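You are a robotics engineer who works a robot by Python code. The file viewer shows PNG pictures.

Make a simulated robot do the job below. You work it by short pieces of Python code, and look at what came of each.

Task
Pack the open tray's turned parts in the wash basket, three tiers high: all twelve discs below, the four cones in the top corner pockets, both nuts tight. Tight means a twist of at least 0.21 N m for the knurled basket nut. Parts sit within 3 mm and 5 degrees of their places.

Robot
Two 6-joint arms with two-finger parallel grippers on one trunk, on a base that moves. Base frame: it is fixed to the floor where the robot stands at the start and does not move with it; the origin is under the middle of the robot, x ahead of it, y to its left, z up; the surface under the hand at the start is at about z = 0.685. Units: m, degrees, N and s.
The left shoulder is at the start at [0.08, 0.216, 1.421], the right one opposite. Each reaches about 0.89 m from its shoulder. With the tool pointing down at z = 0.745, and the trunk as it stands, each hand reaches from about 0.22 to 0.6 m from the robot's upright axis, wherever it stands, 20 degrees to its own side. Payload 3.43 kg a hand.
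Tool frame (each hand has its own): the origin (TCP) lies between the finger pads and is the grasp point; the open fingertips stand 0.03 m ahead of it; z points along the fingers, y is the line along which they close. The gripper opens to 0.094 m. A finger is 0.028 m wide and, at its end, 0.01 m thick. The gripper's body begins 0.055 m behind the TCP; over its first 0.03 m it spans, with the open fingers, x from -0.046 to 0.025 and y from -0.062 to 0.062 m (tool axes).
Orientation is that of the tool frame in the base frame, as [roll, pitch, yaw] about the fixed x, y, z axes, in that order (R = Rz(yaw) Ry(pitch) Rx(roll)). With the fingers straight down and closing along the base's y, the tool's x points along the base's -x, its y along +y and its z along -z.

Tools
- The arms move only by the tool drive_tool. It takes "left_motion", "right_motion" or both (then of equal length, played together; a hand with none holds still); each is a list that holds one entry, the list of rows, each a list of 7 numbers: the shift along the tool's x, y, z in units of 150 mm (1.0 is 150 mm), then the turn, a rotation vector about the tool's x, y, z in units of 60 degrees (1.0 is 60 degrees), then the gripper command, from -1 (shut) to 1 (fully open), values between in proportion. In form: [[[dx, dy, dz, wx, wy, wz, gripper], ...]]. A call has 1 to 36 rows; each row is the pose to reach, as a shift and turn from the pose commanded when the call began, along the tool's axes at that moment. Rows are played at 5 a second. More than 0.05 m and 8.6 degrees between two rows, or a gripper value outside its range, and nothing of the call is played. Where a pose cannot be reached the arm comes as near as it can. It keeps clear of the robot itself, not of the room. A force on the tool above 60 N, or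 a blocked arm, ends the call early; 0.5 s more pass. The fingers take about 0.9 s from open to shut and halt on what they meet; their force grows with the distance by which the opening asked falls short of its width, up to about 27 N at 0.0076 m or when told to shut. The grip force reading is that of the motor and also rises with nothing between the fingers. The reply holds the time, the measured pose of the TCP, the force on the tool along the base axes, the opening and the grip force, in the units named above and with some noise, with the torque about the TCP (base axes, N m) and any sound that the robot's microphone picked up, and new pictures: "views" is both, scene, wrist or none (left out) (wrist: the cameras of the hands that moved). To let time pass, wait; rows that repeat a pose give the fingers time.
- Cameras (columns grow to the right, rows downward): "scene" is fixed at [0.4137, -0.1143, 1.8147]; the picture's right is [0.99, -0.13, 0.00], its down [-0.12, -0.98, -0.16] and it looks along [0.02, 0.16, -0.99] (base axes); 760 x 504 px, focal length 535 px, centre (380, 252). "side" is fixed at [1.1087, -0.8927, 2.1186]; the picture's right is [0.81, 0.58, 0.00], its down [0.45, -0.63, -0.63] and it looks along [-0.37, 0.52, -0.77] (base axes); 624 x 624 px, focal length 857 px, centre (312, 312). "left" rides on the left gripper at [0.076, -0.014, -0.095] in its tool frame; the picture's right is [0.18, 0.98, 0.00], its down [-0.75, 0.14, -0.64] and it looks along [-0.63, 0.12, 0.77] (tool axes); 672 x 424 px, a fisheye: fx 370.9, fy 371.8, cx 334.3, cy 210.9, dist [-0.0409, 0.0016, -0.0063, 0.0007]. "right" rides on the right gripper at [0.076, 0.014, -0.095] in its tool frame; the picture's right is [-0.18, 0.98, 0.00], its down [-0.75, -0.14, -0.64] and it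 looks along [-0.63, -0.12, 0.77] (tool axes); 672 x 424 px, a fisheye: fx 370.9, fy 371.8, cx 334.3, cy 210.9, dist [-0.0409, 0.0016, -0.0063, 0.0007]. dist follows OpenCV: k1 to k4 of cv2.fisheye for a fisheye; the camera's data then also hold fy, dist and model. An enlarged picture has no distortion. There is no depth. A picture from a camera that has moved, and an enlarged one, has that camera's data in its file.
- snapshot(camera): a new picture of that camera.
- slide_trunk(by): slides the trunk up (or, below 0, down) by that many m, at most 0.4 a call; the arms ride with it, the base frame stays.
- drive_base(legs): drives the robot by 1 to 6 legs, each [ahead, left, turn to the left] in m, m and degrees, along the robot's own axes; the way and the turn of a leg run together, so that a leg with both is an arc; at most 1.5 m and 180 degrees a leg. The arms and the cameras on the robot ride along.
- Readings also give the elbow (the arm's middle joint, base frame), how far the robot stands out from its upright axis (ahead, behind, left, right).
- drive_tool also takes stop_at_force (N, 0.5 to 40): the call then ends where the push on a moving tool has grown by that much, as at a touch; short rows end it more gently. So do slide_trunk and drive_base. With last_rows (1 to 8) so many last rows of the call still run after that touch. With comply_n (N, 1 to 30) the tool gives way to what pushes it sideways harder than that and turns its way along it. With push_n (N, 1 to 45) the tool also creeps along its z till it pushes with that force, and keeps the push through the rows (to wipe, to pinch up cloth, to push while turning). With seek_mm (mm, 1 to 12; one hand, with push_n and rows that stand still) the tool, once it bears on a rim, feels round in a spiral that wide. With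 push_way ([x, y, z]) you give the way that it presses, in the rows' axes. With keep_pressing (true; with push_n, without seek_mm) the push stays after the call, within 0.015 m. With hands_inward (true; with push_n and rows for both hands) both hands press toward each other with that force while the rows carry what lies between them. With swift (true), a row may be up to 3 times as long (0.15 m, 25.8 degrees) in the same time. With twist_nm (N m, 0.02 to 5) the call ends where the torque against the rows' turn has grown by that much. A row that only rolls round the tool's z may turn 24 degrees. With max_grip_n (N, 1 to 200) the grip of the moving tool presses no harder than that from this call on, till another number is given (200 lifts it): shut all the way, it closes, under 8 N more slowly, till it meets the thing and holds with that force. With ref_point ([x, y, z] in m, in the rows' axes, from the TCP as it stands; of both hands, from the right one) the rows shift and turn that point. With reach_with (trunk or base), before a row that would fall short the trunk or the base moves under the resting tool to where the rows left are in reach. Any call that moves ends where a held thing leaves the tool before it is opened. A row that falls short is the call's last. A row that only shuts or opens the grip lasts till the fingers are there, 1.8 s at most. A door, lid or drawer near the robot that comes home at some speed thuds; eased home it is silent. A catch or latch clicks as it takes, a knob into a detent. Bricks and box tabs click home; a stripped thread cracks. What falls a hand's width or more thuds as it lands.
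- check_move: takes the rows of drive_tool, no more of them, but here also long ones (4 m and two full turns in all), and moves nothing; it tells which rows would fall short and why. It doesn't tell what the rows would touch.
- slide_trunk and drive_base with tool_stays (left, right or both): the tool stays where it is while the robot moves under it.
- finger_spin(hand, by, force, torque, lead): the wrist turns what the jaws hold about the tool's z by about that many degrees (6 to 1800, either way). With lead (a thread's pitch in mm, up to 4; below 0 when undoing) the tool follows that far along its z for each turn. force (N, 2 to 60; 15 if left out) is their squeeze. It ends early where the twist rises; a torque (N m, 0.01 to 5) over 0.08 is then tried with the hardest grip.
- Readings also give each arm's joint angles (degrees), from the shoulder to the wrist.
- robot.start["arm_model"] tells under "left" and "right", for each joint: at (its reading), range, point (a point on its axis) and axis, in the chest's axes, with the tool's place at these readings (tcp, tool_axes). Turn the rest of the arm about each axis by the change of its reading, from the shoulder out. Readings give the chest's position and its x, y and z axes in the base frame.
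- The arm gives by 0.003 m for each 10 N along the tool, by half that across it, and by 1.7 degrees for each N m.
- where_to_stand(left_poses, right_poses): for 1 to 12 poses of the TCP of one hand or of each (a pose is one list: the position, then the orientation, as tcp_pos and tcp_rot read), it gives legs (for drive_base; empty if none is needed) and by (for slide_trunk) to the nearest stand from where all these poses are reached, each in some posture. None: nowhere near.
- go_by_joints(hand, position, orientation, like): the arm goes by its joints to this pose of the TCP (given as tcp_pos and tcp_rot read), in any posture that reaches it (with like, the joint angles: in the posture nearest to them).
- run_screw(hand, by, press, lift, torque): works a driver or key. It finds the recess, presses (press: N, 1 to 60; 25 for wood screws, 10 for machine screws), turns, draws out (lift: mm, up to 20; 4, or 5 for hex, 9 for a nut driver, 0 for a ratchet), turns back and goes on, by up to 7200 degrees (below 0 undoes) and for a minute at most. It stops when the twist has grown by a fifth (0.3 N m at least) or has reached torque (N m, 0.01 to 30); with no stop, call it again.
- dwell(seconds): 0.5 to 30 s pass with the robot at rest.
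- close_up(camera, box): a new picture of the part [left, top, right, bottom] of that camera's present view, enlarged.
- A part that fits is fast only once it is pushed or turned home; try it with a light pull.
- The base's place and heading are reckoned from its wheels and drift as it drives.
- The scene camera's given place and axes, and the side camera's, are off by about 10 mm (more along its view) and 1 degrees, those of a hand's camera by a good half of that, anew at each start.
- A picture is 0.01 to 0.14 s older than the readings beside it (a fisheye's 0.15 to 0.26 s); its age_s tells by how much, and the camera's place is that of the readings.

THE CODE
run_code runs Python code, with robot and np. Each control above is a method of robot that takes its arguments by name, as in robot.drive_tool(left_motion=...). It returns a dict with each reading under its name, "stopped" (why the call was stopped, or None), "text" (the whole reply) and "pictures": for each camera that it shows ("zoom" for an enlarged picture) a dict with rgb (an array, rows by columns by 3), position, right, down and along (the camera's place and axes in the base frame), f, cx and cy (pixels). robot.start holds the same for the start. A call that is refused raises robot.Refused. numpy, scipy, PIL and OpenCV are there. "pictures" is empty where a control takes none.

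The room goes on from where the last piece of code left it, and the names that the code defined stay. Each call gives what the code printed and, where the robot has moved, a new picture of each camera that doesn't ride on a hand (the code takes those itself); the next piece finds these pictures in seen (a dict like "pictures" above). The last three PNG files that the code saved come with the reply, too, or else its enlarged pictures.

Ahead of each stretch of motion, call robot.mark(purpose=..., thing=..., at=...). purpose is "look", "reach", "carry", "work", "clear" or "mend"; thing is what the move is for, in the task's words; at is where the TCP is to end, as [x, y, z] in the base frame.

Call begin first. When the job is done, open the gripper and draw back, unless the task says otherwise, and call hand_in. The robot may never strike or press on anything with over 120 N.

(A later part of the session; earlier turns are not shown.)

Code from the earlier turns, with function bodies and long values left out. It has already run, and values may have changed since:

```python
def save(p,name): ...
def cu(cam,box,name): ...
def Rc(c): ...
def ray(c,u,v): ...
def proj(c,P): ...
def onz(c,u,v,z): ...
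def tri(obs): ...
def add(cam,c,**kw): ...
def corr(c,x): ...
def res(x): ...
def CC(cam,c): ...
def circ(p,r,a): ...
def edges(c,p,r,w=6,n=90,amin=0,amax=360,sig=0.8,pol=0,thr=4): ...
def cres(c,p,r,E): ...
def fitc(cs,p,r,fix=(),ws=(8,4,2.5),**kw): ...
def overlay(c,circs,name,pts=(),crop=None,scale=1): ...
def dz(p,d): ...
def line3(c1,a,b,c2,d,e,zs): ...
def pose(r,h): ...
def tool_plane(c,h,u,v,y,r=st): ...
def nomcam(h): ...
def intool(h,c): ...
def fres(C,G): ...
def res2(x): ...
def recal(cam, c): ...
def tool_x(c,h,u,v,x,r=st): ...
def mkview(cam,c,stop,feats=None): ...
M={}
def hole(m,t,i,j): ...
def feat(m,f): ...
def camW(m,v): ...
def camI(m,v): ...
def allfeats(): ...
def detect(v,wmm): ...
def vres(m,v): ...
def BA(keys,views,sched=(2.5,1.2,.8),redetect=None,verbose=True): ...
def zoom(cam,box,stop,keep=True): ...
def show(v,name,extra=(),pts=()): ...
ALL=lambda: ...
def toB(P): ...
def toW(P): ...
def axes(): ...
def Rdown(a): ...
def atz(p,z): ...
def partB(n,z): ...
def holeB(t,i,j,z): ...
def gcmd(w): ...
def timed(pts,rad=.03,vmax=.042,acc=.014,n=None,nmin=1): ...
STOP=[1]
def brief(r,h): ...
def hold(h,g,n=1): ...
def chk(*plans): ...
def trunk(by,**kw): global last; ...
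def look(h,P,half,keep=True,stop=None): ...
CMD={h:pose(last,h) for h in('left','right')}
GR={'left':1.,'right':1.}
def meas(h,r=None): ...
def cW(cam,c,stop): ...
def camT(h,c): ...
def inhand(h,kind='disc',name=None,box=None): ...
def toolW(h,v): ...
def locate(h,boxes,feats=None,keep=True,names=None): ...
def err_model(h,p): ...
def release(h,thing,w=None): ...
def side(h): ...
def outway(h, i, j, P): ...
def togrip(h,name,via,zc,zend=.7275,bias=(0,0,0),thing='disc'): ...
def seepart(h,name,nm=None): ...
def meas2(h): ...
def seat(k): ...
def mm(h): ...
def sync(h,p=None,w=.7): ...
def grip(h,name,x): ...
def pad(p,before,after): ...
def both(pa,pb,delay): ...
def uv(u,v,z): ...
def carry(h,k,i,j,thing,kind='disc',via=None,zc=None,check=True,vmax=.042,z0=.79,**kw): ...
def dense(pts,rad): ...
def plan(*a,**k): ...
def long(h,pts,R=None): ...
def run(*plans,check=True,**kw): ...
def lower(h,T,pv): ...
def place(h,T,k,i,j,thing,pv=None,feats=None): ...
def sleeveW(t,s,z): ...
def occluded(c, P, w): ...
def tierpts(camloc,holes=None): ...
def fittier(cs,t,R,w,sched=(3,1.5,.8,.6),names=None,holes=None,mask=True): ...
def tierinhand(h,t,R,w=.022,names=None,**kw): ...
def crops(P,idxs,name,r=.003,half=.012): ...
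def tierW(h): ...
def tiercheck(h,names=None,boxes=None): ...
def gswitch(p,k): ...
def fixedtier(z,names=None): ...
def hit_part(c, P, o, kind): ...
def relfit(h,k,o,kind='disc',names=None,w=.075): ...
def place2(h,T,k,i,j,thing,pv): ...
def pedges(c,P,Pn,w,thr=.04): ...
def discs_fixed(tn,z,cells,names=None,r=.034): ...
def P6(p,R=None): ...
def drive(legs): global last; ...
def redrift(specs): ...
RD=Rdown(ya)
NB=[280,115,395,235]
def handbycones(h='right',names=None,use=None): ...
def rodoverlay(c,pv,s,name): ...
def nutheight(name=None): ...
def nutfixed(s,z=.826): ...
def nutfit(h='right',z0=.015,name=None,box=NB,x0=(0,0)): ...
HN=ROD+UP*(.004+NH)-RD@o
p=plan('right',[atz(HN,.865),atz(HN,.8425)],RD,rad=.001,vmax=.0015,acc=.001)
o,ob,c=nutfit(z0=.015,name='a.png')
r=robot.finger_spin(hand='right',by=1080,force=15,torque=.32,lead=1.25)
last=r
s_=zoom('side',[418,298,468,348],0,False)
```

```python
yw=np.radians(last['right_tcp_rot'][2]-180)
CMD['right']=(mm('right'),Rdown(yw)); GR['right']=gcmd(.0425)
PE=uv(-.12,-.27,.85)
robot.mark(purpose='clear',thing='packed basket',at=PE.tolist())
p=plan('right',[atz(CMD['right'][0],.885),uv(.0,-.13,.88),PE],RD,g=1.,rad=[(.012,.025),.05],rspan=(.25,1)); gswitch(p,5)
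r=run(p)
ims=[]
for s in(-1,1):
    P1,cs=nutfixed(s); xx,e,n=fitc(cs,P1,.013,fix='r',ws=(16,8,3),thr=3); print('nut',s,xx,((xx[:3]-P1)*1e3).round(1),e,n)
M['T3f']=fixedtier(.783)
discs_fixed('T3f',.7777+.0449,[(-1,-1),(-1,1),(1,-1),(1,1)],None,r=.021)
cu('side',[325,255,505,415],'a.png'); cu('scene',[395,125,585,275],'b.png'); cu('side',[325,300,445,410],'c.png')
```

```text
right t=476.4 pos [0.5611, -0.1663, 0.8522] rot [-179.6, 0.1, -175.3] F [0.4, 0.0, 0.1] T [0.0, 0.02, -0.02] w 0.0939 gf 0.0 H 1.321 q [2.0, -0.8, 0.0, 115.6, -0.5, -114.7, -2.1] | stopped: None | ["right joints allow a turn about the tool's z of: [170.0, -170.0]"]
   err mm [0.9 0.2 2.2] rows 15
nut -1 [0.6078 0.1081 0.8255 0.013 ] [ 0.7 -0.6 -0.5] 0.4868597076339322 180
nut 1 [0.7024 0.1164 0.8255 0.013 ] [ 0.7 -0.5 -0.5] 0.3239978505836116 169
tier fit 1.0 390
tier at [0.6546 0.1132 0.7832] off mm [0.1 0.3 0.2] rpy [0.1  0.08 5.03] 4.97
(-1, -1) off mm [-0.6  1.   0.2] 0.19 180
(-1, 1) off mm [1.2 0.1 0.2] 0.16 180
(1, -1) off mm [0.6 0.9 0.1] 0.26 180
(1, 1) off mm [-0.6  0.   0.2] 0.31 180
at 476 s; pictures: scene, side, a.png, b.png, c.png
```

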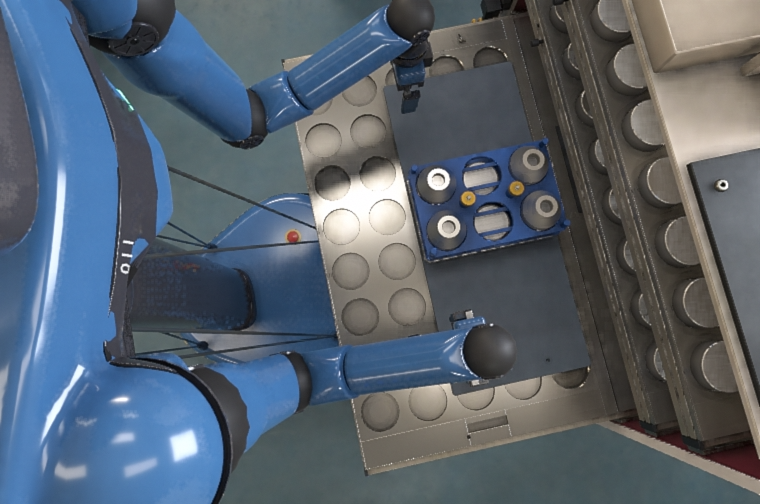

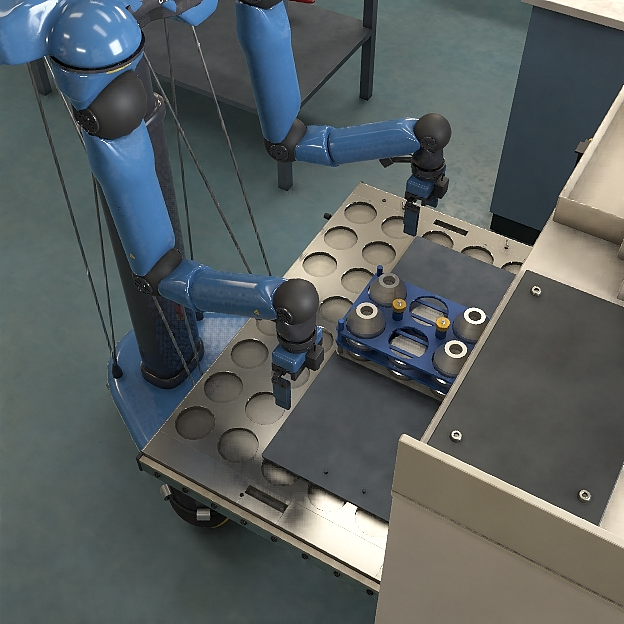

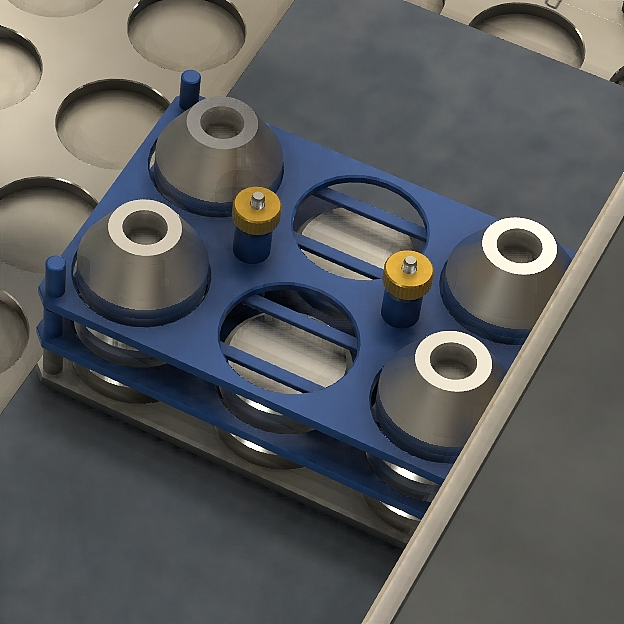

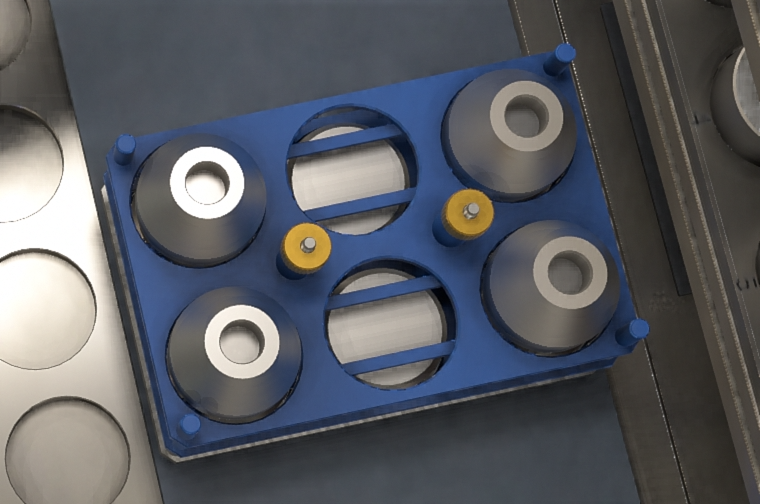

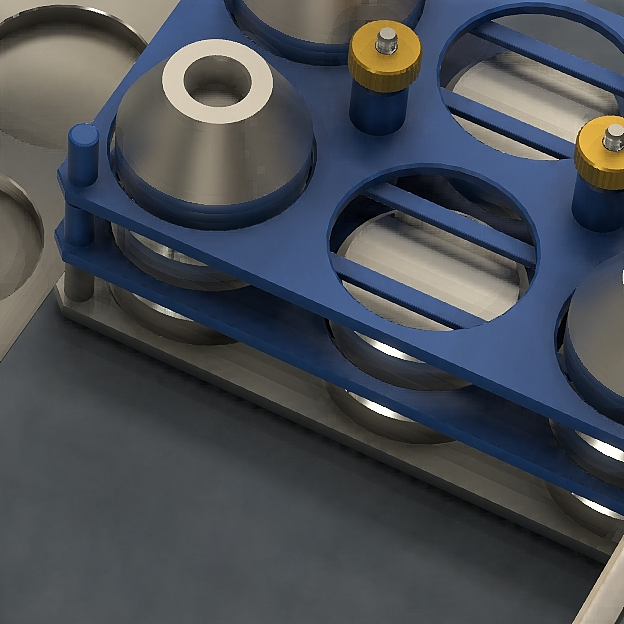

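Request:
hand_in()

```text
Handed in.
```

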